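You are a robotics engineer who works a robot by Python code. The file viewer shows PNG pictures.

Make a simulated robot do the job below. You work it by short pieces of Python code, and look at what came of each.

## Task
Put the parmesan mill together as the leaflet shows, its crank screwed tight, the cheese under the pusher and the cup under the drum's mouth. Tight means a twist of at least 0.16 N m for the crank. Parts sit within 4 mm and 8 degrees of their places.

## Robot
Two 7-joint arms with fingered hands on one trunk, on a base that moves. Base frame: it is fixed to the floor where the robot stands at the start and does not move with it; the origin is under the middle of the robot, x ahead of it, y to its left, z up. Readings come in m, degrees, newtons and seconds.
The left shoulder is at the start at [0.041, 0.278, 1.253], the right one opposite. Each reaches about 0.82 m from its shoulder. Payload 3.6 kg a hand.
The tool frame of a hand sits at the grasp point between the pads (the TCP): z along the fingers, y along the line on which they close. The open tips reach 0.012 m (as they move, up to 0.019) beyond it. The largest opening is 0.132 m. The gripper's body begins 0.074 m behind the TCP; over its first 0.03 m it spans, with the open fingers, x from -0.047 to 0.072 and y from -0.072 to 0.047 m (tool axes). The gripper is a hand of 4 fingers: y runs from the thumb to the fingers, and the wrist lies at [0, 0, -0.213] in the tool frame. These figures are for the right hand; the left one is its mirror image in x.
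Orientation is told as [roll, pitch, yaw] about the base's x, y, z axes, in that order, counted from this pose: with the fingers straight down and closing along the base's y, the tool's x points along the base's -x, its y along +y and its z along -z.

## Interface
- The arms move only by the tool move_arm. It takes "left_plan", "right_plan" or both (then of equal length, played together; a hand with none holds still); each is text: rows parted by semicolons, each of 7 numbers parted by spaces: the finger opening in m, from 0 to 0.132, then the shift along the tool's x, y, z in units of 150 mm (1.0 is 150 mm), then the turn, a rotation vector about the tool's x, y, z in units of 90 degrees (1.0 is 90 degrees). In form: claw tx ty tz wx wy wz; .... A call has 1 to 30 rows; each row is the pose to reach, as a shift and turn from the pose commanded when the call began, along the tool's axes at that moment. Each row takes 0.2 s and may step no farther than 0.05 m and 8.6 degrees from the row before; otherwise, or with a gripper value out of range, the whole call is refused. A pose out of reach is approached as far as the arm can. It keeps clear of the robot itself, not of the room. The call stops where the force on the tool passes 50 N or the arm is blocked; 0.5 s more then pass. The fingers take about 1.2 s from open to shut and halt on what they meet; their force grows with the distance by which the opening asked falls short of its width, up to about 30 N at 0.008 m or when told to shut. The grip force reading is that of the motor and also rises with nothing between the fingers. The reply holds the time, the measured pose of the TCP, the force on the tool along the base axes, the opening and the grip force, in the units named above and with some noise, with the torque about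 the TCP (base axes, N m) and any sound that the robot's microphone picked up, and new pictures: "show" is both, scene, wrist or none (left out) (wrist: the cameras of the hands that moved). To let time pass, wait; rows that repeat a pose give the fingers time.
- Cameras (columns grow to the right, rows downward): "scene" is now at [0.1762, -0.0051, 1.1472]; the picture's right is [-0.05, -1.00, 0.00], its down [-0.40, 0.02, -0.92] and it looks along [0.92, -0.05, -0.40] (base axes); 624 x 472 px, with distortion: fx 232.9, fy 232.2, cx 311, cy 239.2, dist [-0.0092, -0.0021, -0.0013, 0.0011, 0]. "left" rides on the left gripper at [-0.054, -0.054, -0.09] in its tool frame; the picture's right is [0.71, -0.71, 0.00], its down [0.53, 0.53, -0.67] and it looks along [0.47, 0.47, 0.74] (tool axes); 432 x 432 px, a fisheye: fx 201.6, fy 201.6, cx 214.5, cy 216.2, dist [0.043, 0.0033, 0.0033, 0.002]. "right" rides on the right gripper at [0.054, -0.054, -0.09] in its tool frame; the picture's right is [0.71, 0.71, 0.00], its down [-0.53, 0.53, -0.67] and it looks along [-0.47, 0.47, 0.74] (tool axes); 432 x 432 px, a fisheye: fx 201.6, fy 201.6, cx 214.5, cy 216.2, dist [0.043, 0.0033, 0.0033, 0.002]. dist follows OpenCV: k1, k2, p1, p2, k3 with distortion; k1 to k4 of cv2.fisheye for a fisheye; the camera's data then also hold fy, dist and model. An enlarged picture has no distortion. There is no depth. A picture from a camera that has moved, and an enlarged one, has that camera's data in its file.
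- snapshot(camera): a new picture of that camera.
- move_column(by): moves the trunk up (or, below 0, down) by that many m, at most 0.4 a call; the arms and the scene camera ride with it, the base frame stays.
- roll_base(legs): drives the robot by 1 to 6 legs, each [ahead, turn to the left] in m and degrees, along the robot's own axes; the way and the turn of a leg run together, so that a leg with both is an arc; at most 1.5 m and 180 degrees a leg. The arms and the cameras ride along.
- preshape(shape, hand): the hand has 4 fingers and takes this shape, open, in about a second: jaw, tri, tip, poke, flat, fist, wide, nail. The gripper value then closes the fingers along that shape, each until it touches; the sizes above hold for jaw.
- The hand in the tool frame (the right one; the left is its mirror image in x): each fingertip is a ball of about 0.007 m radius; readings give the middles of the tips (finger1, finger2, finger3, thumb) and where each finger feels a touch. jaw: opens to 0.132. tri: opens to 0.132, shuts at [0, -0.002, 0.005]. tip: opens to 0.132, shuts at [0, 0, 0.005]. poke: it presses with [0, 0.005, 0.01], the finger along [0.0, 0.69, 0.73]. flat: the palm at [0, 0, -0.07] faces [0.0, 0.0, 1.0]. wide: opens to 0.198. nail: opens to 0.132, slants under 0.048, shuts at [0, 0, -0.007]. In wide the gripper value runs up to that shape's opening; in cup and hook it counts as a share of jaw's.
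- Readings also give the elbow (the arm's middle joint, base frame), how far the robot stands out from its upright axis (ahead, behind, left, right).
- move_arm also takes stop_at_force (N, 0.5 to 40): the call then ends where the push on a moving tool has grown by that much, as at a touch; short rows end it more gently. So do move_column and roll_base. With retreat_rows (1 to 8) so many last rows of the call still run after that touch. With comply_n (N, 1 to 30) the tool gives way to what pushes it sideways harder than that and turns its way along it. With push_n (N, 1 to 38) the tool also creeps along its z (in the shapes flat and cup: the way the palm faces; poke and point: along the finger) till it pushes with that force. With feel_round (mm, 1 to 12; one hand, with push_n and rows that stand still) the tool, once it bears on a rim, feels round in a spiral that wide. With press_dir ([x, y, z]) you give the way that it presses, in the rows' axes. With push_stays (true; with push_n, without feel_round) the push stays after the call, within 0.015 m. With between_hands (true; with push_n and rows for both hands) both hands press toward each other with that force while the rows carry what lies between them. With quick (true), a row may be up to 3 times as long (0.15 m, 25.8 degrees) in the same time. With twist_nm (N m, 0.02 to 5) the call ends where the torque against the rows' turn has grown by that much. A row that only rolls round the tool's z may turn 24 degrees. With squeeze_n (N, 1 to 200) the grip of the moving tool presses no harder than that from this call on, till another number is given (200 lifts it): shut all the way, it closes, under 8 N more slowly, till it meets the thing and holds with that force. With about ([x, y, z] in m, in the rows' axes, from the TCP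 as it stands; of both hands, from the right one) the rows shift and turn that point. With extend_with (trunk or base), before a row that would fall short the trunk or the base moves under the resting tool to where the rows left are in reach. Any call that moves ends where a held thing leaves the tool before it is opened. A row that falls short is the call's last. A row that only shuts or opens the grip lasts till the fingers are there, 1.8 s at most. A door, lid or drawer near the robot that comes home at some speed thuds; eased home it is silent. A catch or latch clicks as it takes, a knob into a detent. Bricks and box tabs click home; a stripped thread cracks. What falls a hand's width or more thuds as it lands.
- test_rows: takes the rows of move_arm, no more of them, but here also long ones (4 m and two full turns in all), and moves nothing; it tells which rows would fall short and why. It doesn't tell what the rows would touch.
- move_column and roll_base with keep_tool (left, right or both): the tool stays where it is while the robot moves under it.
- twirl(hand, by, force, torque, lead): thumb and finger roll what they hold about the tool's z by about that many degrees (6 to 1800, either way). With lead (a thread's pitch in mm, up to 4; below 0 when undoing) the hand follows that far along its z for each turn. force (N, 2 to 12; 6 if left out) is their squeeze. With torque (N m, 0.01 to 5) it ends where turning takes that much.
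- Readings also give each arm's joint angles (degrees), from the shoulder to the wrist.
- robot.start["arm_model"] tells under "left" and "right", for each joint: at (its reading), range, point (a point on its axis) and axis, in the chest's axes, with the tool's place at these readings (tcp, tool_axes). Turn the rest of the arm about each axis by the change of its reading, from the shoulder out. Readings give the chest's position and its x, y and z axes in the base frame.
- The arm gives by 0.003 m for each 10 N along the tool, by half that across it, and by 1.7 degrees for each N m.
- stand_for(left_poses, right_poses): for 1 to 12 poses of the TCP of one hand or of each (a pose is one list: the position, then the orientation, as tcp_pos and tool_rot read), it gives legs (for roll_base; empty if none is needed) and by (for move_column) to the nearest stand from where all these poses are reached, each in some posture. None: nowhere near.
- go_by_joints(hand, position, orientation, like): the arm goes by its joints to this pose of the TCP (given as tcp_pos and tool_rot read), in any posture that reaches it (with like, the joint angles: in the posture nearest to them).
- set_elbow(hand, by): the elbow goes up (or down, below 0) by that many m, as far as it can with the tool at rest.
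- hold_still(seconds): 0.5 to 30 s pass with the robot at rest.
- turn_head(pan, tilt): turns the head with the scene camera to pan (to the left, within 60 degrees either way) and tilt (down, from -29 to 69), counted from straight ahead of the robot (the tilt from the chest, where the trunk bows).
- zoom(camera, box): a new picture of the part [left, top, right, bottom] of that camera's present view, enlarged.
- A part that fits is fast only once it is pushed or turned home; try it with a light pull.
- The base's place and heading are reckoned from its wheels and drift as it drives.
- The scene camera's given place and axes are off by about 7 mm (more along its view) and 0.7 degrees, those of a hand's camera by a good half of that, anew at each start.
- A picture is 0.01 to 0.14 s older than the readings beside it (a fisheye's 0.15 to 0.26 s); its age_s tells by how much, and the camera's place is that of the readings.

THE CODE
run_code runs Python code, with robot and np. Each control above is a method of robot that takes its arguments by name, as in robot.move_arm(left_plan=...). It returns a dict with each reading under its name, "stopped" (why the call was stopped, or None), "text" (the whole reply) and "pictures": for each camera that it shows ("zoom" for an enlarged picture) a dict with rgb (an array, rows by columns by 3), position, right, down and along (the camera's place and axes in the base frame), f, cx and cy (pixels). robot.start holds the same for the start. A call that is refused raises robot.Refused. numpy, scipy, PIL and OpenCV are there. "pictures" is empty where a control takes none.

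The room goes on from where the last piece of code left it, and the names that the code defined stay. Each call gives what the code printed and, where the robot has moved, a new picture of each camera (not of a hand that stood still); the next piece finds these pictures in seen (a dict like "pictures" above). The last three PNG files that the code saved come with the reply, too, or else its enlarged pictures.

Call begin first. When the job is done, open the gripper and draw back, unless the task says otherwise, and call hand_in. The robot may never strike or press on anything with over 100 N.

Request:
begin()

```text
The code runs in /workdir/runs/start0.
time_s: 0.0
left_tcp_pos: [0.4104, 0.1939, 1.0328]
left_tool_rot: [0.0, 0.1, -0.1]
left_contact_force: [-1.0, 0.8, -0.1]
left_wrist_torque: [-0.03, 0.02, -0.04]
left_gripper_width: 0.1321
left_gripper_force: 0.0
left_shape: jaw
left_fingertips: [[-0.0727, -0.0004, 0.0054], [0.0002, 0.0722, 0.0047], [0.0729, -0.0003, 0.0055], [0.0003, -0.0726, 0.0046]]
left_joint angles: [72.6, 54.8, -64.4, 113.4, -92.3, 92.2, -17.5]
left_elbow: [0.2955, 0.459, 1.2392]
right_tcp_pos: [0.3917, -0.1504, 1.1086]
right_tool_rot: [-0.1, 0.0, 0.0]
right_contact_force: [-0.3, -0.2, 0.4]
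right_wrist_torque: [-0.02, -0.01, 0.03]
right_gripper_width: 0.132
right_gripper_force: 0.0
right_shape: jaw
right_fingertips: [[0.0716, 0.0005, 0.0049], [0.0003, 0.0722, 0.0043], [-0.0719, -0.0004, 0.0052], [0.0006, -0.0729, 0.0051]]
right_joint angles: [120.0, 53.4, -108.5, 114.0, -62.6, 64.4, 160.5]
right_elbow: [0.2764, -0.3908, 1.4348]
trunk travel left (down, up): [-0.516, 0.16]
robot x, y, heading: [0.0002, 0.0007, -0.1]
stands out: [0.492, 0.25, 0.523, 0.463]
chest position: [0.0031, -0.0004, 1.2379]
chest axes: [[1.0, 0.0, -0.0086], [0.0, 1.0, 0.0], [0.0086, 0.0, 1.0]]
head pan, tilt: [-2.9, 23.3]
at 0 s; pictures: scene, right, left
```

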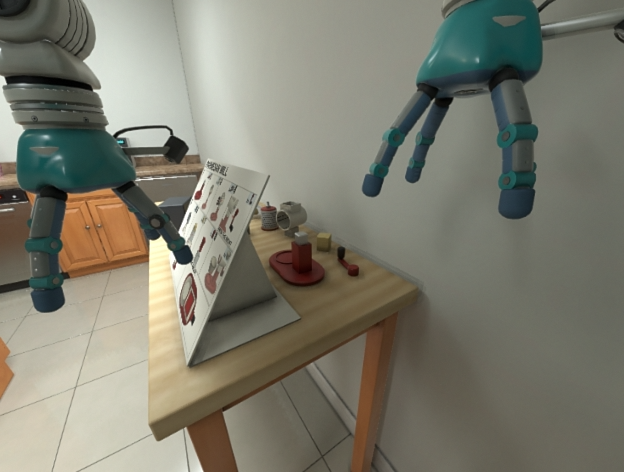

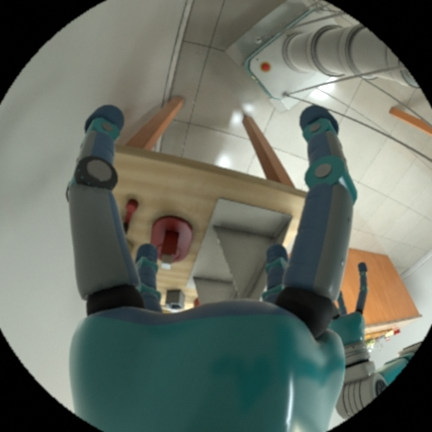

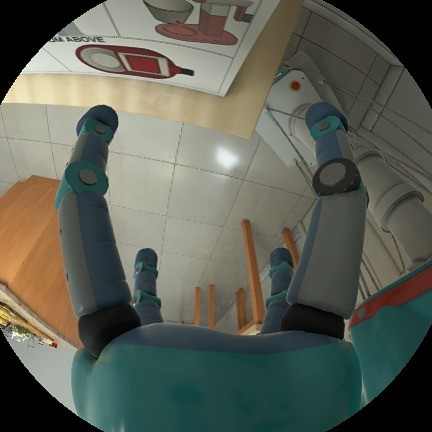

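```python
import numpy as np, cv2, json
from PIL import Image
print(robot.start.keys())
print(json.dumps(robot.start["arm_model"], default=lambda o: np.array(o).tolist()))
for k,v in robot.start["pictures"].items():
    print(k, {a:b for a,b in v.items() if a!='rgb'})
r=robot.zoom(camera="scene", box=[240,180,380,300])
print(r['text'])
r=robot.zoom(camera="scene", box=[150,150,310,370])
r=robot.zoom(camera="left", box=[0,0,320,140])
```

```text
dict_keys(['stopped', 'text', 'time_s', 'left_tcp_pos', 'left_tool_rot', 'left_contact_force', 'left_wrist_torque', 'left_gripper_width', 'left_gripper_force', 'left_shape', 'left_fingertips', 'left_joint angles', 'left_elbow', 'right_tcp_pos', 'right_tool_rot', 'right_contact_force', 'right_wrist_torque', 'right_gripper_width', 'right_gripper_force', 'right_shape', 'right_fingertips', 'right_joint angles', 'right_elbow', 'trunk travel left (down, up)', 'robot x, y, heading', 'stands out', 'chest position', 'chest axes', 'head pan, tilt', 'pictures', 'arm_model'])
{"left": {"at": [72.55, 54.75, -64.45, 113.39, -92.33, 92.21, -17.48], "range": [[-66.0, 170.0], [-23.0, 147.0], [-147.0, 147.0], [2.0, 144.0], [-164.0, 164.0], [-115.0, 115.0], [-172.0, 172.0]], "point": [[0.0189, 0.2146, 0.0015], [0.038, 0.2784, 0.015], [0.1088, 0.3395, 0.0106], [0.2931, 0.46, 0.0013], [0.3485, 0.3809, 0.0041], [0.4073, 0.1943, 0.0122], [0.4077, 0.1943, -0.0428]], "axis": [[0.0003, -0.9553, -0.2955], [0.299, -0.2819, 0.9117], [-0.7562, -0.6527, 0.0462], [-0.0187, -0.049, -0.9986], [-0.3, 0.9531, -0.0411], [0.9537, 0.3006, 0.0081], [-0.0085, 0.0, 1.0]], "slides": [false, false, false, false, false, false, false], "tcp": [0.4091, 0.1942, -0.2007], "tool_axes": [[-1.0, -0.0001, -0.0085], [-0.0001, 1.0, 0.0], [0.0085, 0.0, -1.0]]}, "right": {"at": [120.03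, 53.42, -108.52, 113.96, -62.57, 64.43, 160.48], "range": [[-66.0, 170.0], [-23.0, 147.0], [-147.0, 147.0], [2.0, 144.0], [-164.0, 164.0], [-115.0, 115.0], [-172.0, 172.0]], "point": [[0.0189, -0.2146, 0.0015], [0.0363, -0.2737, 0.0303], [0.1016, -0.3154, 0.0828], [0.2728, -0.3913, 0.1989], [0.3271, -0.3162, 0.1717], [0.387, -0.1497, 0.0877], [0.3875, -0.1497, 0.0327]], "axis": [[-0.0003, -0.9553, 0.2955], [0.5012, -0.2558, -0.8266], [0.6978, -0.4454, 0.561], [-0.3127, 0.5151, 0.798], [0.3056, 0.8501, -0.429], [-0.9423, 0.3346, -0.0081], [0.0086, 0.0, -1.0]], "slides": [false, false, false, false, false, false, false], "tcp": [0.3888, -0.1497, -0.1252], "tool_axes": [[-1.0, 0.0006, -0.0086], [0.0006, 1.0, 0.0], [0.0086, 0.0, -1.0]]}}
scene {'position': array([ 0.1762, -0.0051,  1.1472]), 'right': array([-5.050e-02, -9.987e-01,  1.000e-04]), 'down': array([-0.3959,  0.02  , -0.9181]), 'along': array([ 0.9169, -0.0464, -0.3964]), 'f': 232.9, 'cx': 311.0, 'cy': 239.2, 'fy': 232.2, 'dist': array([-0.0092, -0.0021, -0.0013,  0.0011,  0.    ]), 'model': 'radial', 'age_s': 0.023}
right {'position': array([ 0.3373, -0.2031,  1.1985]), 'right': array([-0.7066,  0.7076,  0.0017]), 'down': array([0.5271, 0.5248, 0.6684]), 'along': array([ 0.4721,  0.4732, -0.7437]), 'f': 201.6, 'cx': 214.5, 'cy': 216.2, 'fy': 201.6, 'dist': array([0.043 , 0.0033, 0.0033, 0.002 ]), 'model': 'fisheye', 'age_s': 0.169}
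left {'position': array([0.4654, 0.1402, 1.1228]), 'right': array([-0.7064, -0.7079,  0.    ]), 'down': array([-0.5261,  0.525 ,  0.6691]), 'along': array([-0.4736,  0.4726, -0.7432]), 'f': 201.6, 'cx': 214.5, 'cy': 216.2, 'fy': 201.6, 'dist': array([0.043 , 0.0033, 0.0033, 0.002 ]), 'model': 'fisheye', 'age_s': 0.218}
3.91 times; it has an f, cx and cy of its own
at 0 s; pictures: 002_zoom.png, 003_zoom.png, 004_zoom.png
```

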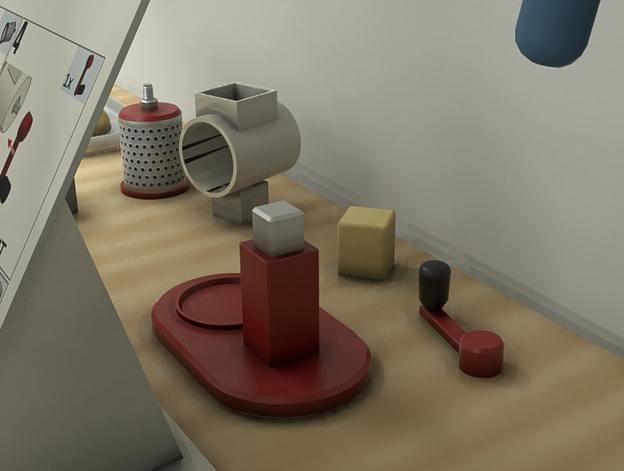

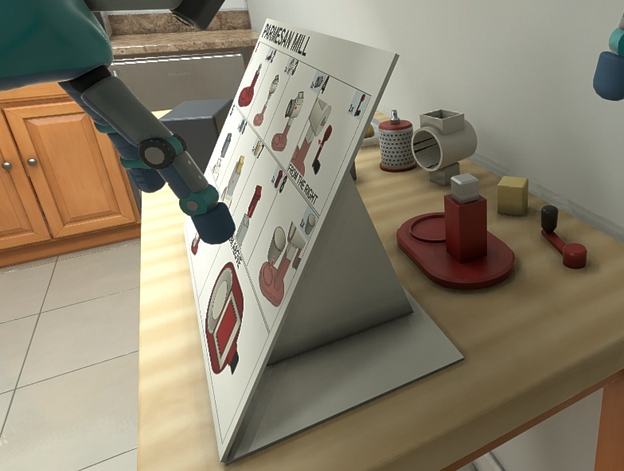

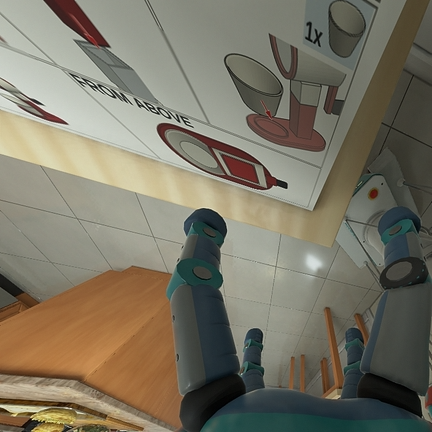

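```python
def save(p,name):
    Image.fromarray(np.asarray(p['rgb']).astype(np.uint8)).save(name)
views={}
ims=[]
for pan,tilt in [(55,35),(25,45),(-50,45),(0,65)]:
    r=robot.turn_head(pan=pan,tilt=tilt)
    views[(pan,tilt)]=r['pictures']['scene']
    ims.append(np.asarray(r['pictures']['scene']['rgb']))
Image.fromarray(np.vstack([np.hstack(ims[:2]),np.hstack(ims[2:])]).astype(np.uint8)).save('look.png')
print(r['text'])
```

```text
time_s: 6.5
left_tcp_pos: [0.4103, 0.1939, 1.0323]
left_tool_rot: [0.0, 0.1, -0.1]
left_contact_force: [-0.3, 0.6, -0.3]
left_wrist_torque: [-0.01, -0.01, 0.0]
left_gripper_width: 0.1321
left_gripper_force: 0.0
left_shape: jaw
left_fingertips: [[-0.0727, -0.0004, 0.0054], [0.0002, 0.0722, 0.0047], [0.0729, -0.0003, 0.0055], [0.0003, -0.0726, 0.0046]]
left_joint angles: [72.5, 54.7, -64.5, 113.4, -92.3, 92.2, -17.5]
left_elbow: [0.2954, 0.4618, 1.2371]
right_tcp_pos: [0.3906, -0.1496, 1.1082]
right_tool_rot: [-0.1, 0.0, 0.0]
right_contact_force: [1.1, -0.4, 0.3]
right_wrist_torque: [0.01, 0.01, 0.0]
right_gripper_width: 0.132
right_gripper_force: 0.0
right_shape: jaw
right_fingertips: [[0.0716, 0.0005, 0.0049], [0.0003, 0.0722, 0.0043], [-0.0719, -0.0004, 0.0052], [0.0006, -0.0729, 0.0051]]
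right_joint angles: [119.9, 53.4, -108.6, 113.9, -62.6, 64.4, 160.5]
right_elbow: [0.2745, -0.3903, 1.4326]
trunk travel left (down, up): [-0.516, 0.16]
robot x, y, heading: [0.0002, 0.0007, -0.1]
stands out: [0.492, 0.25, 0.523, 0.463]
chest position: [0.0031, -0.0004, 1.2379]
chest axes: [[1.0, 0.0, -0.0086], [0.0, 1.0, 0.0], [0.0086, 0.0, 1.0]]
head pan, tilt: [0.0, 65.1]
at 6 s; pictures: scene, look.png
```

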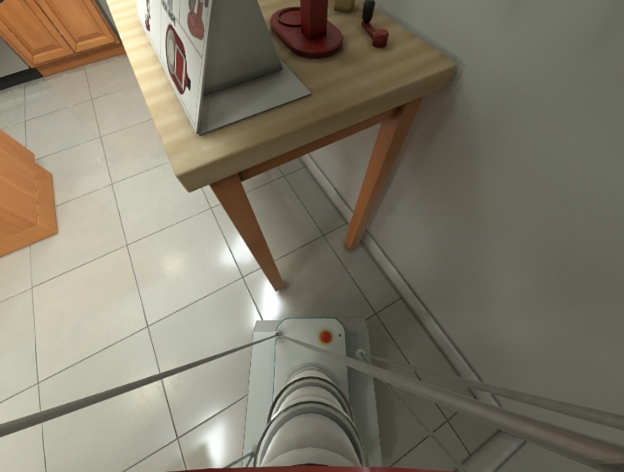

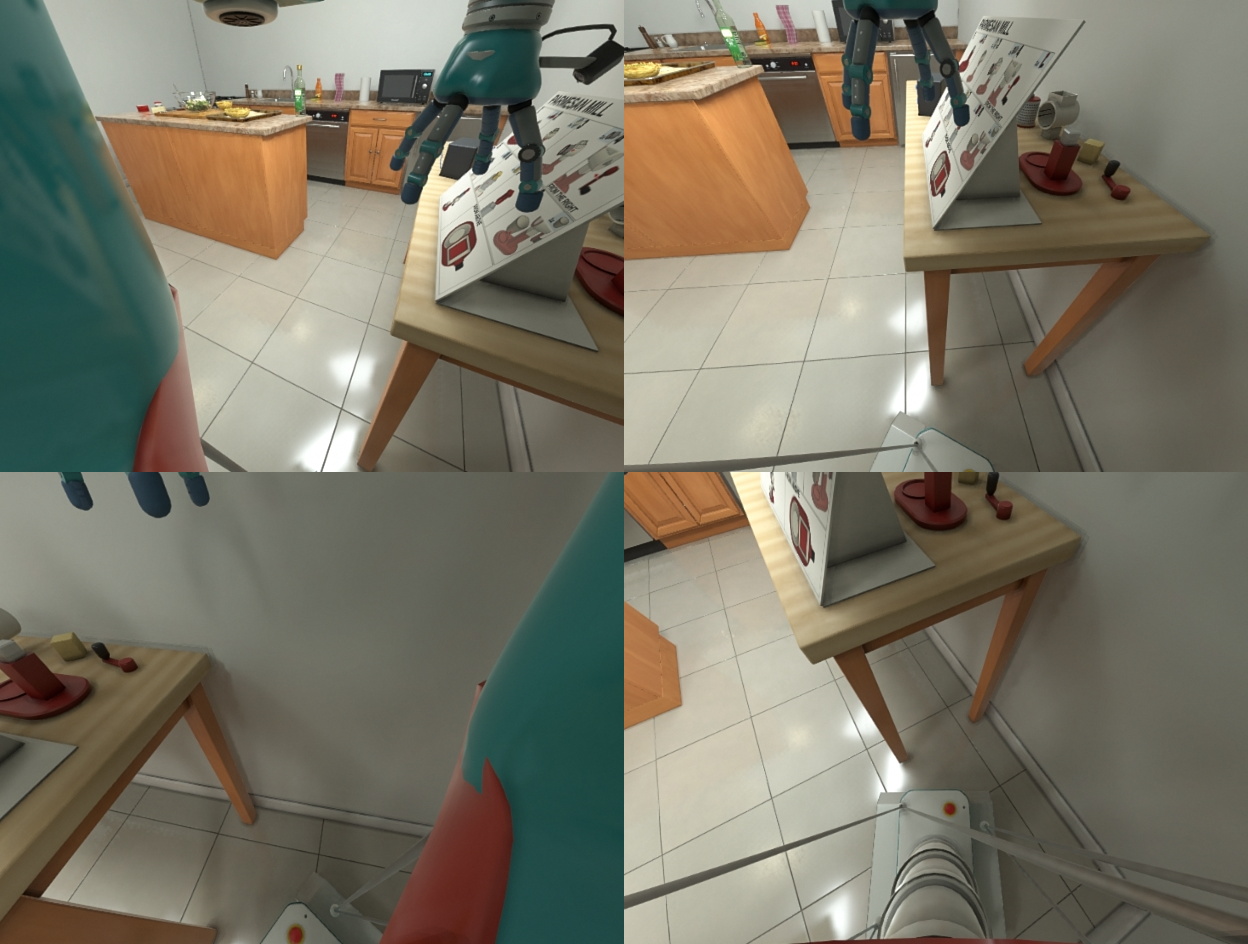

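```python
from scipy.spatial.transform import Rotation as Rot
def ray(p,u,v):
    f=p['f']; fy=p.get('fy',f); 
    K=np.array([[f,0,p['cx']],[0,fy,p['cy']],[0,0,1.]])
    pt=np.array([[[u,v]]],float)
    if p.get('model')=='fisheye':
        x=(u-p['cx'])/f; y=(v-p['cy'])/fy; rd=np.hypot(x,y); th=rd; k=p['dist']
        for _ in range(20):
            th=rd/(1+k[0]*th**2+k[1]*th**4+k[2]*th**6+k[3]*th**8)
        d=np.array([np.sin(th)*x/max(rd,1e-9),np.sin(th)*y/max(rd,1e-9),np.cos(th)])
    elif p.get('dist') is not None and len(p['dist'])==5:
        x,y=cv2.undistortPoints(pt,K,np.array(p['dist'],float))[0,0]; d=np.array([x,y,1.])
    else:
        d=np.array([(u-p['cx'])/f,(v-p['cy'])/fy,1.])
    w=d[0]*np.array(p['right'])+d[1]*np.array(p['down'])+d[2]*np.array(p['along'])
    return np.array(p['position'],float), w/np.linalg.norm(w)
def proj(p,X):
    X=np.asarray(X,float)-np.array(p['position'])
    x,y,z=X@np.array(p['right']),X@np.array(p['down']),X@np.array(p['along'])
    f=p['f']; fy=p.get('fy',f)
    if p.get('model')=='fisheye':
        r=np.hypot(x,y); th=np.arctan2(r,z); k=p['dist']
        rd=th*(1+k[0]*th**2+k[1]*th**4+k[2]*th**6+k[3]*th**8)
        return np.array([p['cx']+f*rd*x/np.maximum(r,1e-9),p['cy']+fy*rd*y/np.maximum(r,1e-9)]).T
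    x=x/z;y=y/z
    if p.get('dist') is not None and len(p['dist'])==5:
        k1,k2,p1,p2,k3=p['dist']; r2=x*x+y*y; s=1+k1*r2+k2*r2*r2+k3*r2**3
        x,y=x*s+2*p1*x*y+p2*(r2+2*x*x), y*s+p1*(r2+2*y*y)+2*p2*x*y
    return np.array([p['cx']+f*x,p['cy']+fy*y]).T
def onz(p,u,v,z):
    o,d=ray(p,u,v); return o+d*(z-o[2])/d[2]
def tri(*obs):
    A=np.zeros((3,3));b=np.zeros(3);rs=[]
    for p,u,v in obs:
        o,d=ray(p,u,v); M=np.eye(3)-np.outer(d,d); A+=M; b+=M@o; rs.append((o,M))
    X=np.linalg.solve(A,b)
    return X,[round(float(np.linalg.norm(M@(X-o))),4) for o,M in rs]
np.set_printoptions(precision=4,suppress=True,linewidth=160)
S0=robot.start['pictures']
print('corner FL',tri((S0['scene'],150,425),(S0['left'],251,139)))
print('leaflet corner',tri((S0['scene'],190,367),(S0['left'],224,98),(S0['right'],290,216)))
v=views[(0,65)]
print('legs',onz(v,280,289,0),onz(v,349,250,0))
print('wall',onz(v,345,225,0),onz(v,480,425,0))
v=views[(25,45)]
print('island',onz(v,792-624,249,0),onz(v,809-624,207,0),onz(v,0,258,0))
for z in (0.72,0.76,0.8):
    print(z,onz(v,905-624,257,z),onz(v,1211-624,237,z),onz(v,905-624,82,z))
v=views[(55,35)]
print('island',onz(v,277,258,0),onz(v,304,228,0),onz(v,150,221,0))
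print('cabs',onz(v,345,186,0),onz(v,400,196,0))
```

```text
corner FL (array([0.3504, 0.1782, 0.8315]), [0.0023, 0.0023])
leaflet corner (array([0.4278, 0.1629, 0.8351]), [0.0022, 0.0032, 0.005])
legs [0.3851 0.1451 0.    ] [ 0.5826 -0.1908  0.    ]
wall [ 0.7255 -0.1794  0.    ] [-0.1357 -0.6381  0.    ]
island [0.6893 1.3133 0.    ] [1.0724 1.5592 0.    ] [0.1647 2.2422 0.    ]
0.72 [0.4323 0.2388 0.72  ] [ 0.799  -0.4035  0.72  ] [1.9258 1.1077 0.72  ]
0.76 [0.404  0.2182 0.76  ] [ 0.7332 -0.3585  0.76  ] [1.7449 0.9983 0.76  ]
0.8 [0.3757 0.1975 0.8   ] [ 0.6675 -0.3135  0.8   ] [1.564  0.8889 0.8   ]
island [0.6971 1.3361 0.    ] [1.0989 1.5725 0.    ] [-0.0366  2.5204  0.    ]
cabs [2.06   2.0959 0.    ] [2.376  1.5123 0.    ]
at 6 s; pictures: none, as the robot has not moved
```

```python
R0=np.diag([-1.,1,-1])
def rpy2R(rpy): return Rot.from_euler('xyz',rpy,degrees=True).as_matrix()@R0
def R2rpy(R): return Rot.from_matrix(R@R0.T).as_euler('xyz',degrees=True)
ST={}
def upd(r):
    for k,v in r.items():
        if k not in('pictures','text'): ST[k]=v
    return r
upd(robot.start)
def pose(h): return np.array(ST[h+'_tcp_pos'],float), rpy2R(ST[h+'_tool_rot'])
GR={'left':0.132,'right':0.132}
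def brief(r,hs=('left','right')):
    s=f"t={r.get('time_s')} stopped={r.get('stopped')}"
    for h in hs:
        if h+'_tcp_pos' in r:
            s+=f"\n {h}: p={r[h+'_tcp_pos']} rot={r[h+'_tool_rot']} F={r[h+'_contact_force']} T={r[h+'_wrist_torque']} w={r[h+'_gripper_width']} gf={r[h+'_gripper_force']} elbow={r.get(h+'_elbow')} q={r.get(h+'_joint angles')}"
    known=set(robot.start.keys())
    for k,v in r.items():
        if k not in known: s+=f"\n  {k}: {v}"
    print(s)
def rows_to(h,targets,g=None,step=0.04,astep=7.0,start=None):
    p0,Ra=start if start is not None else pose(h)
    g=GR[h] if g is None else g
    rows=[];pp,Rp=p0,Ra
    for p,R in targets:
        p=np.asarray(p,float)
        if R is None: R=Rp
        rv=Rot.from_matrix(Rp.T@R).as_rotvec()
        n=max(1,int(np.ceil(max(np.linalg.norm(p-pp)/step,np.degrees(np.linalg.norm(rv))/astep))))
        for i in range(1,n+1):
            pi=pp+(p-pp)*i/n; Ri=Rp@Rot.from_rotvec(rv*i/n).as_matrix()
            t=Ra.T@(pi-p0)/0.15; w=Rot.from_matrix(Ra.T@Ri).as_rotvec()/(np.pi/2)
            rows.append([g,*t,*w])
        pp,Rp=p,R
    return rows
def fmt(rows): return '; '.join(' '.join(f'{x:.5f}' for x in r) for r in rows)
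def test(h,targets,**k):
    rows=rows_to(h,targets,step=k.get('step',0.08),astep=k.get('astep',15))
    r=robot.test_rows(**{h+'_plan':fmt(rows)}); print(r['text']); return r
def move(h,p,R=None,g=None,step=0.04,astep=7.0,quiet=False,via=(),**kw):
    if g is not None: GR[h]=g
    rows=rows_to(h,list(via)+[(p,R)],step=step,astep=astep)
    assert len(rows)<=30,len(rows)
    r=upd(robot.move_arm(**{h+'_plan':fmt(rows)},**kw))
    if not quiet: brief(r,(h,))
    return r
r=upd(robot.move_column(by=0.15)); brief(r)
r=upd(robot.turn_head(pan=10,tilt=40)); views['hi']=r['pictures']['scene']
print(r['text'])
z=robot.zoom(camera='scene',box=[230,130,470,310]); views['hi_z']=z['pictures']['zoom']
```

```text
t=9.5 stopped=the arm was blocked (no touch is felt); the commanded pose is now the measured one
 left: p=[0.4111, 0.1953, 1.1652] rot=[0.0, 0.1, -0.1] F=[0.2, -0.1, 0.5] T=[-0.02, 0.0, -0.02] w=0.1321 gf=0.1 elbow=[0.2938, 0.4571, 1.3535] q=[70.3, 53.4, -60.4, 112.7, -92.9, 95.7, -17.9]
 right: p=[0.39, -0.1488, 1.2383] rot=[-0.1, -0.1, 0.0] F=[-0.9, 0.4, -0.3] T=[0.0, 0.0, 0.0] w=0.132 gf=0.0 elbow=[0.2792, -0.3992, 1.5462] q=[116.0, 54.5, -103.1, 113.5, -64.5, 68.5, 161.7]
  the right forearm leant on something, up to 17 N: 
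  stops so far: 1
time_s: 10.8
left_tcp_pos: [0.4122, 0.1945, 1.1649]
left_tool_rot: [0.0, 0.1, -0.1]
left_contact_force: [-1.4, 0.4, 0.3]
left_wrist_torque: [-0.01, 0.0, -0.02]
left_gripper_width: 0.1321
left_gripper_force: 0.0
left_shape: jaw
left_fingertips: [[-0.0727, -0.0004, 0.0054], [0.0002, 0.0722, 0.0047], [0.0729, -0.0003, 0.0055], [0.0003, -0.0726, 0.0046]]
left_joint angles: [70.3, 53.4, -60.4, 112.7, -92.9, 95.7, -17.9]
left_elbow: [0.2938, 0.4571, 1.3535]
right_tcp_pos: [0.3923, -0.1504, 1.2379]
right_tool_rot: [-0.1, 0.0, 0.0]
right_contact_force: [-0.3, 0.1, 0.3]
right_wrist_torque: [0.02, 0.0, -0.03]
right_gripper_width: 0.132
right_gripper_force: 0.1
right_shape: jaw
right_fingertips: [[0.0716, 0.0005, 0.0049], [0.0003, 0.0722, 0.0043], [-0.0719, -0.0004, 0.0052], [0.0006, -0.0729, 0.0051]]
right_joint angles: [115.9, 54.5, -103.1, 113.5, -64.7, 68.5, 161.7]
right_elbow: [0.2812, -0.4018, 1.5471]
trunk travel left (down, up): [-0.64, 0.036]
robot x, y, heading: [0.0002, 0.0007, -0.1]
stands out: [0.493, 0.25, 0.523, 0.472]
chest position: [0.0015, -0.0004, 1.3629]
chest axes: [[1.0, 0.0, -0.0014], [0.0, 1.0, -0.0001], [0.0014, 0.0001, 1.0]]
head pan, tilt: [9.9, 40.0]
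stops so far: 1
at 11 s; pictures: scene, right, left, 012_zoom.png
```

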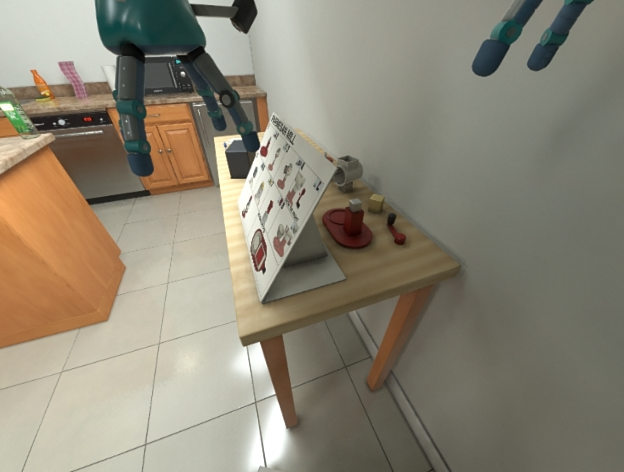

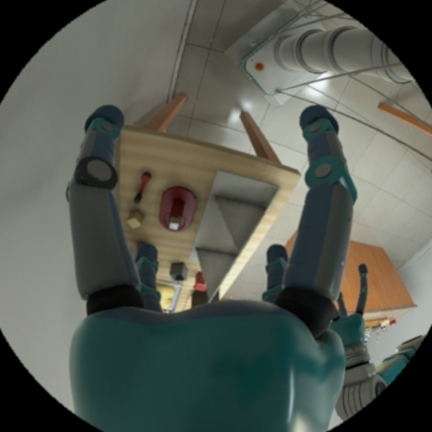

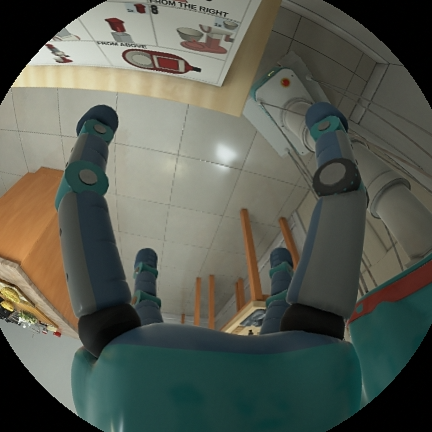

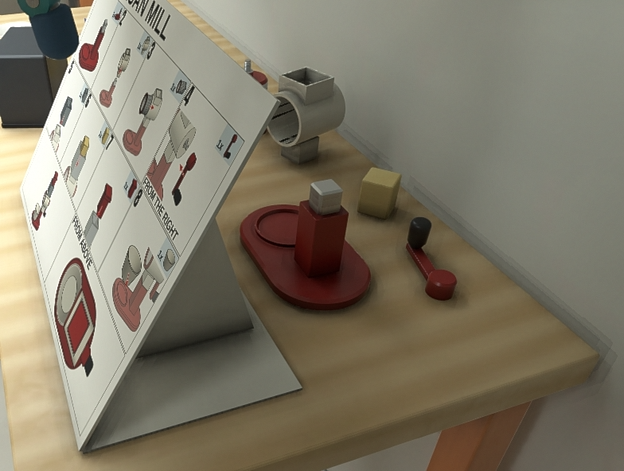

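```python
r=upd(robot.roll_base(legs=[[0,29]])); brief(r); print(r['text'][-400:])
r=upd(robot.turn_head(pan=-15,tilt=40)); views['b']=r['pictures']['scene']
```

```text
t=13.2 stopped=None
 left: p=[0.2795, 0.3468, 1.1654] rot=[0.1, 0.1, 28.7] F=[-0.9, -0.2, 0.5] T=[-0.01, 0.02, 0.01] w=0.1321 gf=0.0 elbow=[0.0503, 0.5235, 1.3538] q=[70.3, 53.6, -60.4, 112.8, -92.8, 95.7, -18.0]
 right: p=[0.4253, 0.0364, 1.2379] rot=[0.0, 0.0, 28.7] F=[-0.6, -0.4, 0.3] T=[-0.02, -0.02, -0.02] w=0.132 gf=0.1 elbow=[0.4508, -0.2383, 1.5482] q=[116.0, 54.3, -103.0, 113.4, -64.5, 68.6, 161.8]
  stops so far: 1
 angles: [116.0, 54.3, -103.0, 113.4, -64.5, 68.6, 161.8]
right_elbow: [0.4508, -0.2383, 1.5482]
trunk travel left (down, up): [-0.64, 0.036]
robot x, y, heading: [0.0135, -0.0194, 28.7]
stands out: [0.492, 0.255, 0.523, 0.471]
chest position: [0.0121, -0.0199, 1.3622]
chest axes: [[0.8769, 0.4807, -0.0006], [-0.4807, 0.8769, 0.0], [0.0005, 0.0003, 1.0]]
head pan, tilt: [9.9, 40.0]
stops so far: 1
at 15 s; pictures: scene, right, left
```

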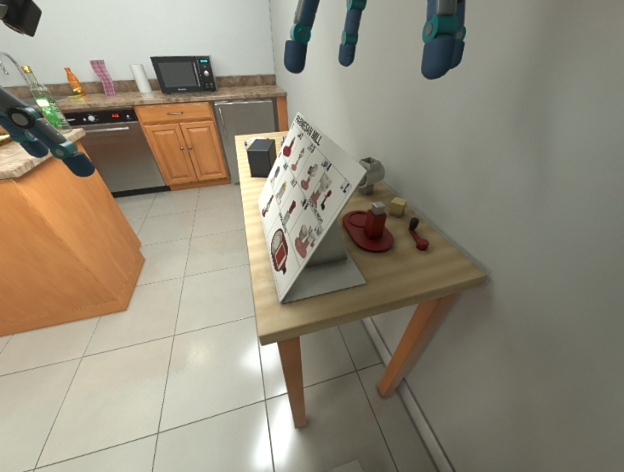

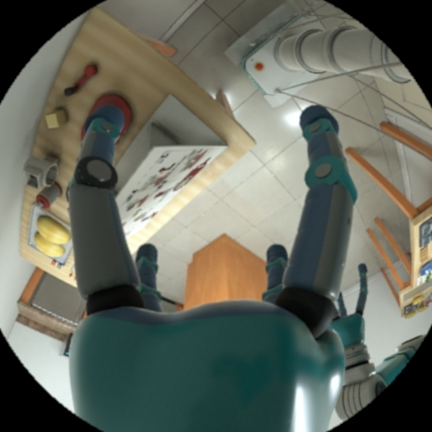

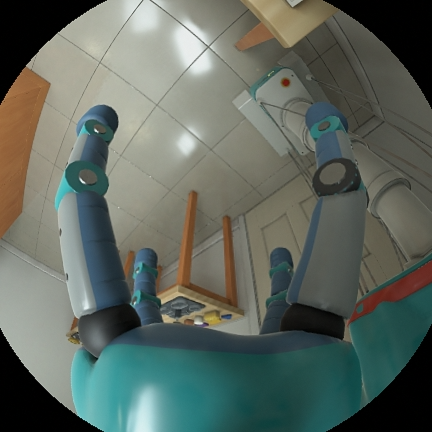

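```python
ang=np.radians(29.)
A=np.array([np.cos(ang),np.sin(ang),0]); B=np.array([-np.sin(ang),np.cos(ang),0]); Z=np.array([0,0,1.])
def rot(ax,deg): return Rot.from_rotvec(np.asarray(ax,float)/np.linalg.norm(ax)*np.radians(deg)).as_matrix()
Rl=rot(A,-40)@rpy2R([0,0,-10])
print(Rl[:,2])
pl=np.array([0.47,0.40,1.08])
test('left',[(pl,Rl)])
```

```text
[ 0.3116 -0.5622 -0.766 ]
every row is in reach
left fingertips at the last pose, as now bent (base frame): [[0.538, 0.393, 1.108], [0.49, 0.457, 1.042], [0.404, 0.4, 1.049], [0.452, 0.336, 1.115]]
at 15 s; pictures: scene
```

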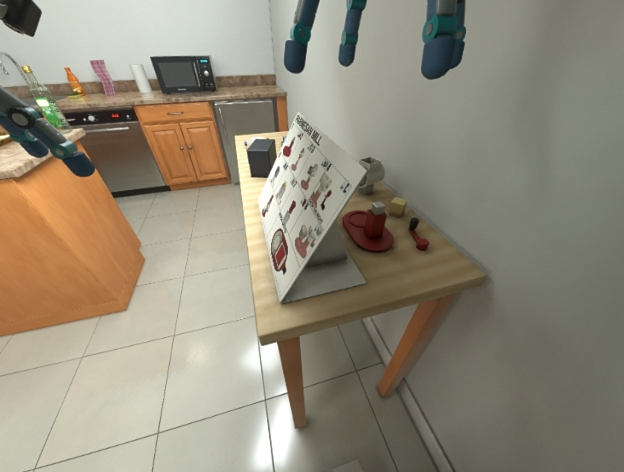

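```python
r=move('left',pl,Rl)
```

```text
t=17.2 stopped=None
 left: p=[0.4674, 0.3997, 1.0821] rot=[-32.9, -23.7, -2.8] F=[0.1, -0.5, 0.0] T=[-0.01, 0.0, 0.02] w=0.1321 gf=0.0 elbow=[0.1241, 0.4527, 1.2772] q=[63.7, 30.2, -48.4, 44.6, -78.0, 74.6, -114.4]
  left joints allow a turn about the tool's z of: [50.0, -290.0]
  stops so far: 1
at 17 s; pictures: scene, left
```

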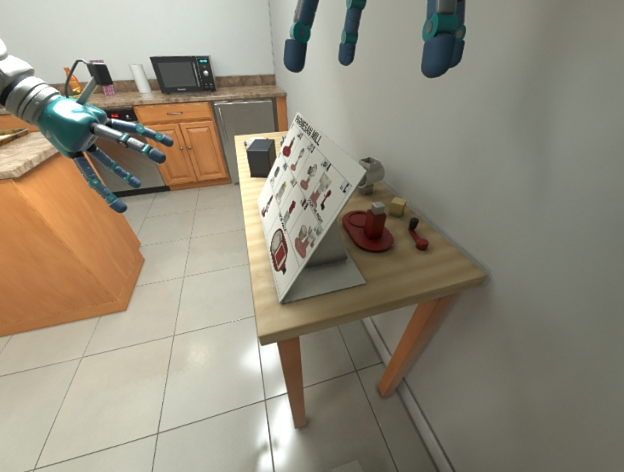

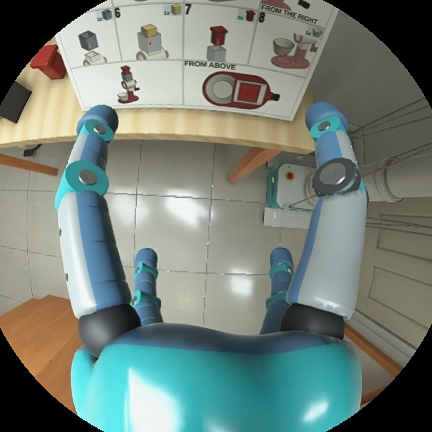

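```python
Rl=rot(A,-72)@rpy2R([0,0,-10])
pl=np.array([0.49,0.385,1.08])
r=move('left',pl,Rl)
views['leaf']=robot.snapshot(camera='left')['pictures']['left']
z=robot.zoom(camera='left',box=[60,0,340,240]); views['leafz']=z['pictures']['zoom']
```

```text
t=18.5 stopped=None
 left: p=[0.4843, 0.391, 1.0816] rot=[-54.3, -33.6, 7.6] F=[0.2, 0.9, 0.0] T=[0.01, 0.01, -0.01] w=0.1321 gf=0.0 elbow=[0.1636, 0.4005, 1.2819] q=[67.7, 18.1, -38.1, 8.9, -63.6, 82.0, -143.1]
  left hand out of reach, approached as far as the arm can: row 4 (row 4: the arm is stretched; short by 0.005 m and 5.0 degrees)
  left joints allow a turn about the tool's z of: [30.0, -310.0]
  stops so far: 1
at 18 s; pictures: scene, left, 023_zoom.png
```

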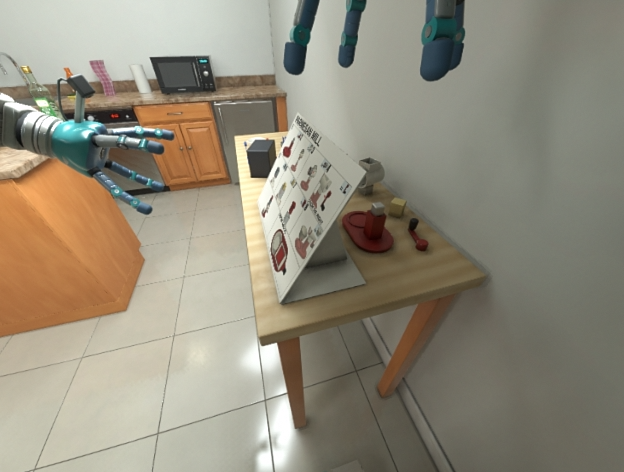

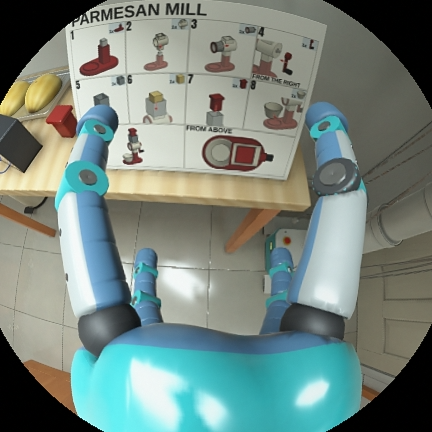

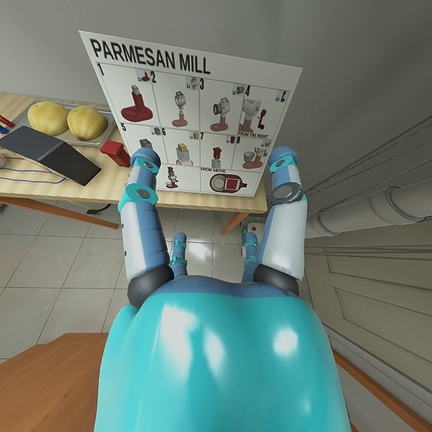

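```python
def zm(cam,box):
    return robot.zoom(camera=cam,box=[int(b) for b in box])['pictures']['zoom']
def zc(cam,u,v,s=36):
    if cam=='scene': return zm(cam,[u-s*1.322,v-s,u+s*1.322,v+s])
    return zm(cam,[u-s,v-s,u+s,v+s])
def sheet(ps,name,cols=2,scale=1.0):
    ims=[np.asarray(p['rgb'] if isinstance(p,dict) else p).astype(np.uint8) for p in ps]
    if scale!=1: ims=[cv2.resize(i,None,fx=scale,fy=scale,interpolation=cv2.INTER_CUBIC) for i in ims]
    H=max(i.shape[0] for i in ims);W=max(i.shape[1] for i in ims)
    rows=(len(ims)+cols-1)//cols
    out=np.zeros((rows*H,cols*W,3),np.uint8)
    for k,i in enumerate(ims):
        out[(k//cols)*H:(k//cols)*H+i.shape[0],(k%cols)*W:(k%cols)*W+i.shape[1]]=i
    Image.fromarray(out).save(name)
ps=[zc('left',u,v) for u,v in [(100,48),(158,46),(222,48),(282,56)]]
sheet(ps,'leaf1.png',2,1.5)
ps=[zc('left',u,v,s) for u,v,s in [(156,100,36),(216,100,36),(278,104,36),(236,150,50)]]
sheet(ps,'leaf2.png',2,1.5)
```

```text
at 18 s; pictures: leaf1.png, leaf2.png
```

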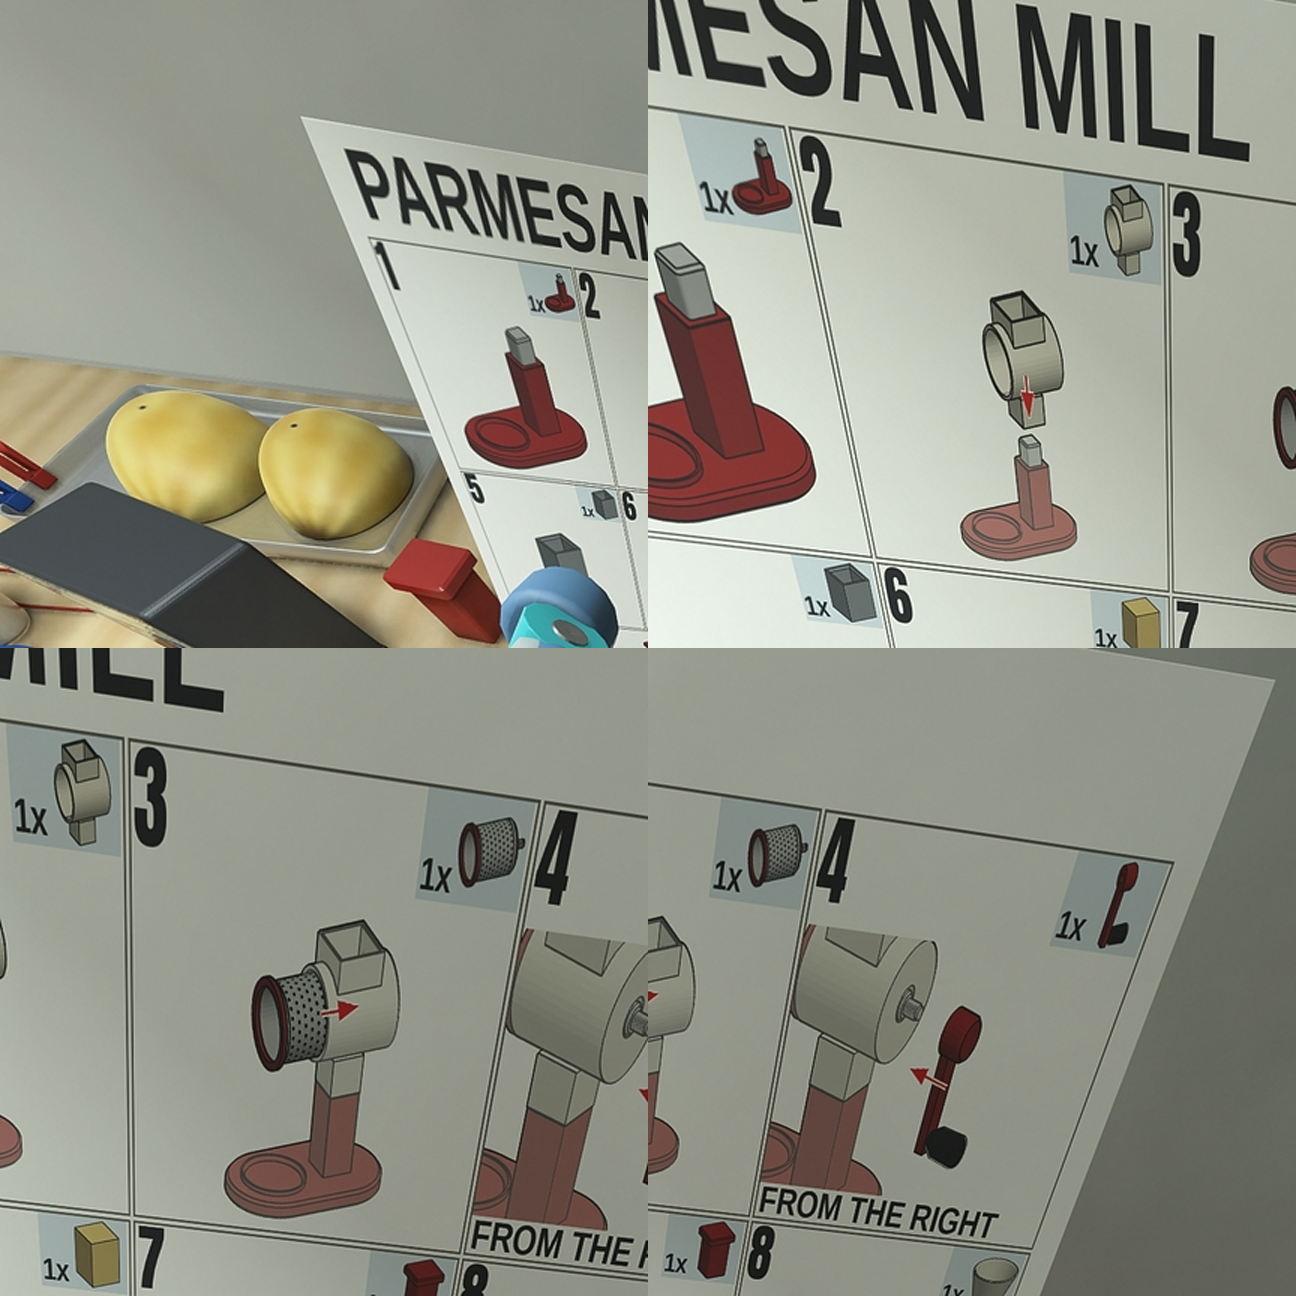

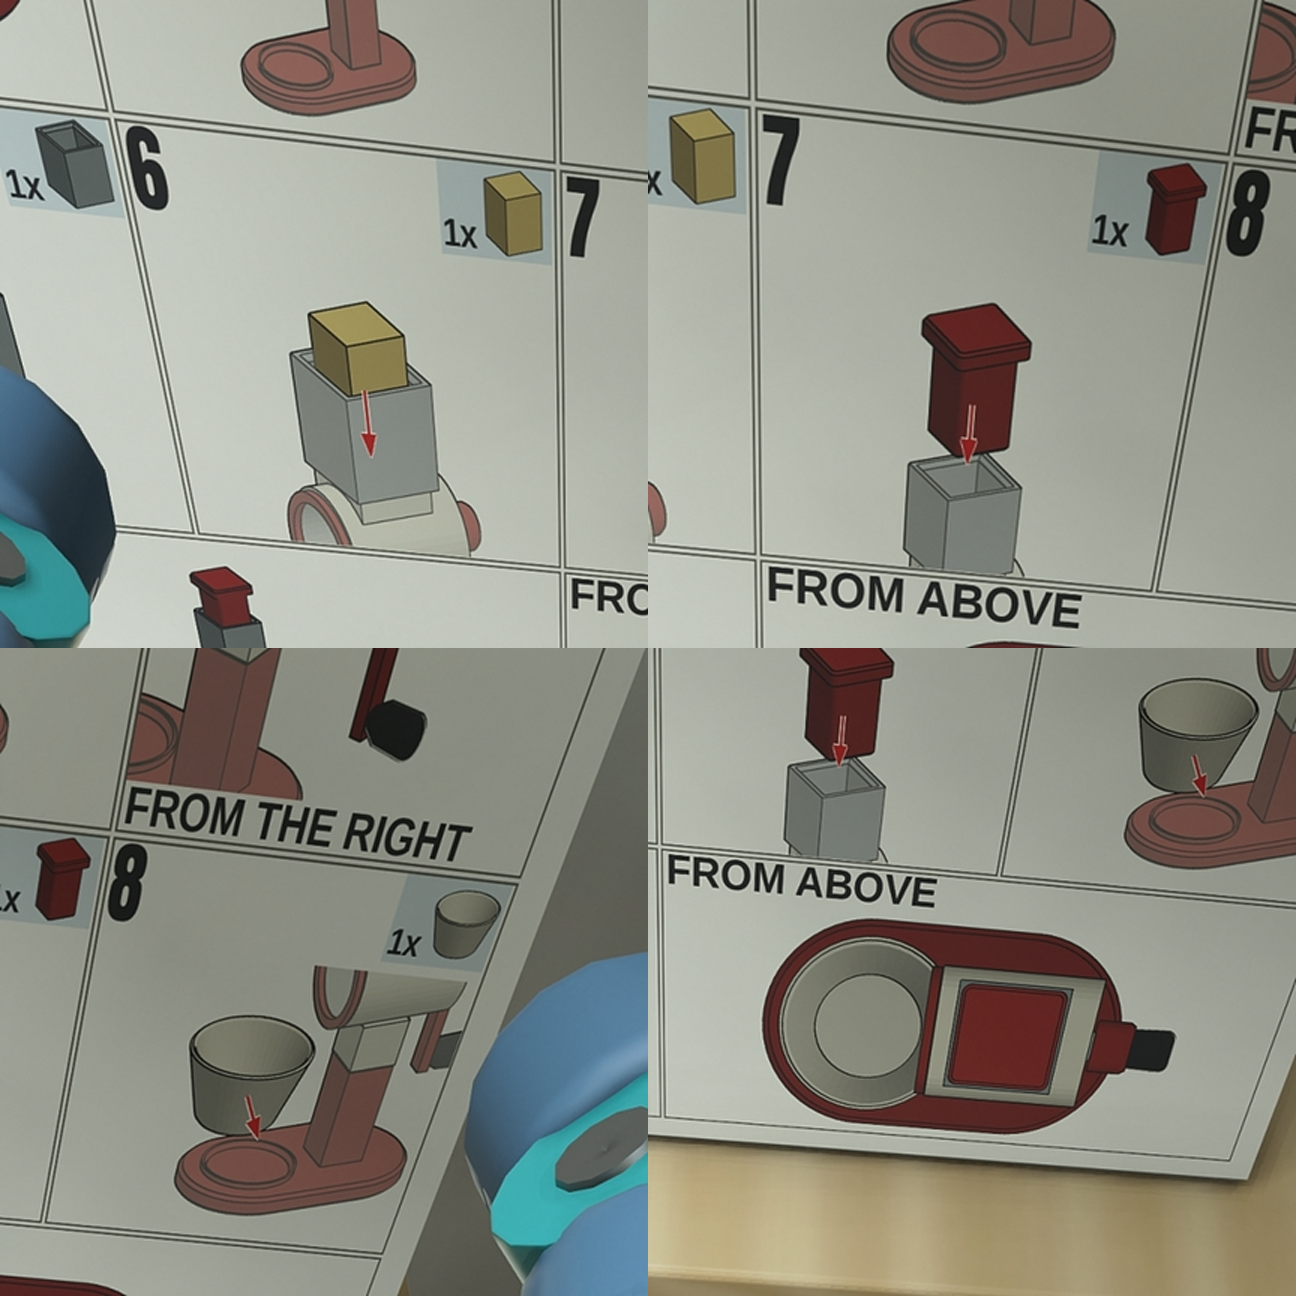

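```python
Rl=rot(A,-45)@rpy2R([0,0,-5])
pl=np.array([0.49,0.39,1.08])
r=move('left',pl,Rl)
views['leaf2']=robot.snapshot(camera='left')['pictures']['left']
save(views['leaf2'],'l.png')
```

```text
t=20.0 stopped=None
 left: p=[0.49, 0.388, 1.079] rot=[-39.7, -23.2, 3.1] F=[-0.1, -0.5, 0.5] T=[0.01, -0.01, 0.01] w=0.1321 gf=0.0 elbow=[0.1452, 0.4262, 1.2772] q=[66.1, 24.0, -45.9, 31.5, -74.7, 75.5, -118.1]
  left joints allow a turn about the tool's z of: [50.0, -290.0]
  stops so far: 1
at 20 s; pictures: scene, left, l.png
```

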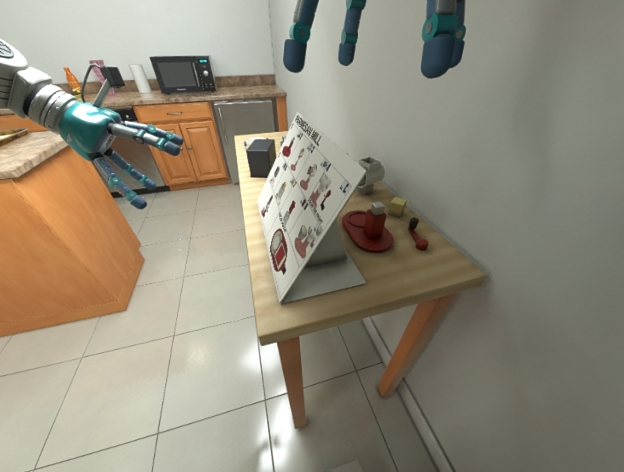

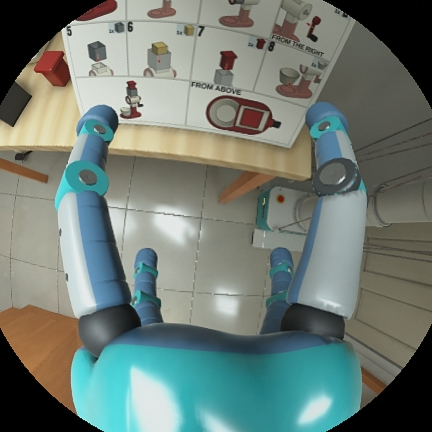

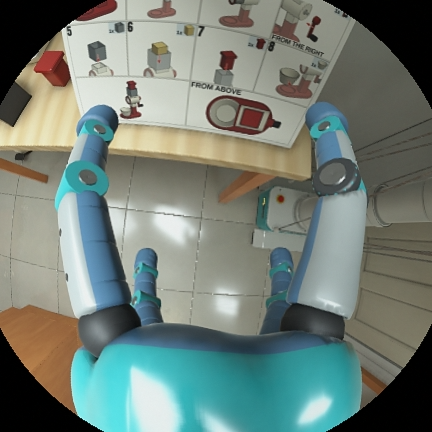

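```python
ps=[zc('left',u,v,s) for u,v,s in [(100,58,20),(131,100,24),(240,115,40),(160,58,22)]]
sheet(ps,'leaf3.png',2,1.5)
print({a:b for a,b in ps[0].items() if a!='rgb'})
```

```text
{'position': array([0.4973, 0.4057, 1.1967]), 'right': array([-0.7987, -0.5862,  0.1364]), 'down': array([-0.5959,  0.8019, -0.0435]), 'along': array([-0.0839, -0.1161, -0.9897]), 'f': 830.3, 'cx': 892.2, 'cy': 1145.6, 'age_s': 0.218}
at 20 s; pictures: leaf3.png
```

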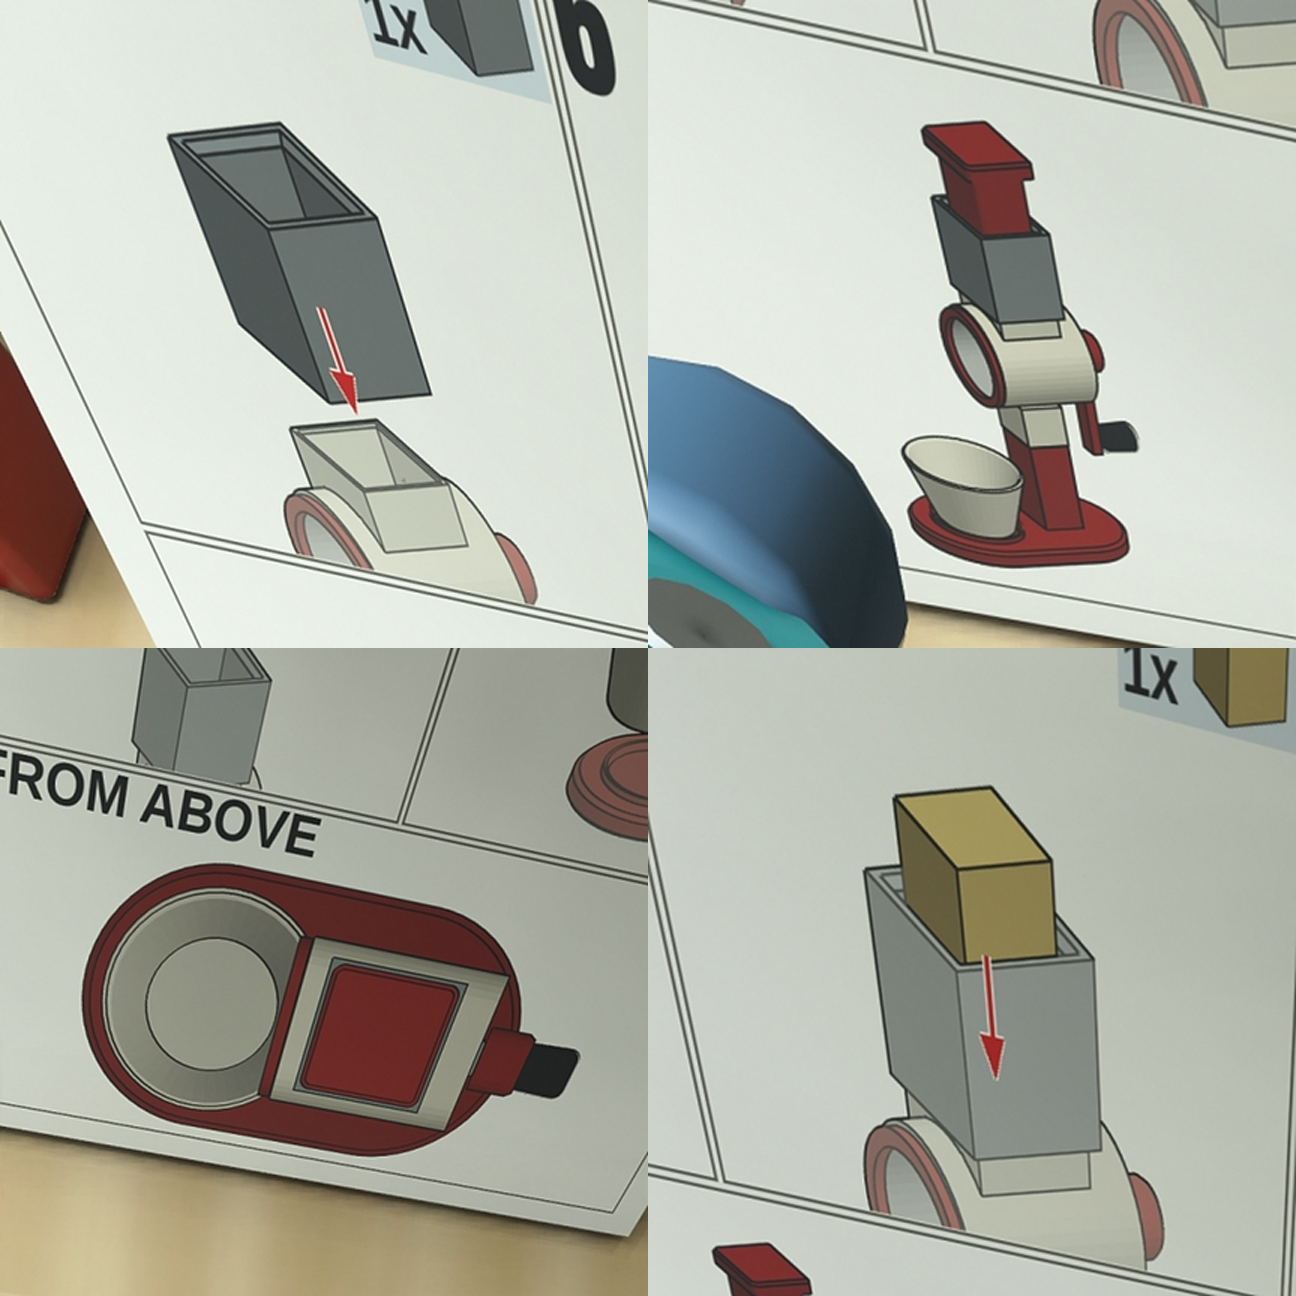

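```python
def ab(p):
    p=np.asarray(p,float); return np.array([p@A,p@B,p[2]])
def xy(a,b,z): return a*A+b*B+z*Z
print('R tcp',ab(ST['right_tcp_pos']),'elbow',ab(ST['right_elbow']))
# right camera: picture top points to tool (+x,-y); tilt the fingers forward
Rr=rot(B,-25)@rpy2R([0,0,15])
print(ab(Rr[:,2]))
pr=xy(0.52,-0.24,1.25)
test('right',[(pr,Rr)])
r=move('right',pr,Rr,step=0.03)
print('elbow',ab(ST['right_elbow']))
```

```text
R tcp [ 0.3916 -0.175   1.2383] elbow [ 0.281  -0.4239  1.5458]
[ 0.4226 -0.     -0.9063]
every row is in reach
right fingertips at the last pose, as now bent (base frame): [[0.508, 0.028, 1.217], [0.551, 0.112, 1.254], [0.635, 0.059, 1.276], [0.592, -0.026, 1.239]]
t=22.4 stopped=None
 right: p=[0.5688, 0.0454, 1.2503] rot=[6.5, -24.2, 13.8] F=[0.3, 0.3, -1.0] T=[0.02, 0.01, -0.02] w=0.132 gf=0.0 elbow=[0.418, -0.238, 1.5945] q=[130.2, 53.3, -130.8, 108.0, -79.2, 41.6, 172.3]
  right joints allow a turn about the tool's z of: [0.0, -340.0]
  stops so far: 1
elbow [ 0.2502 -0.4108  1.5945]
at 22 s; pictures: scene, right
```

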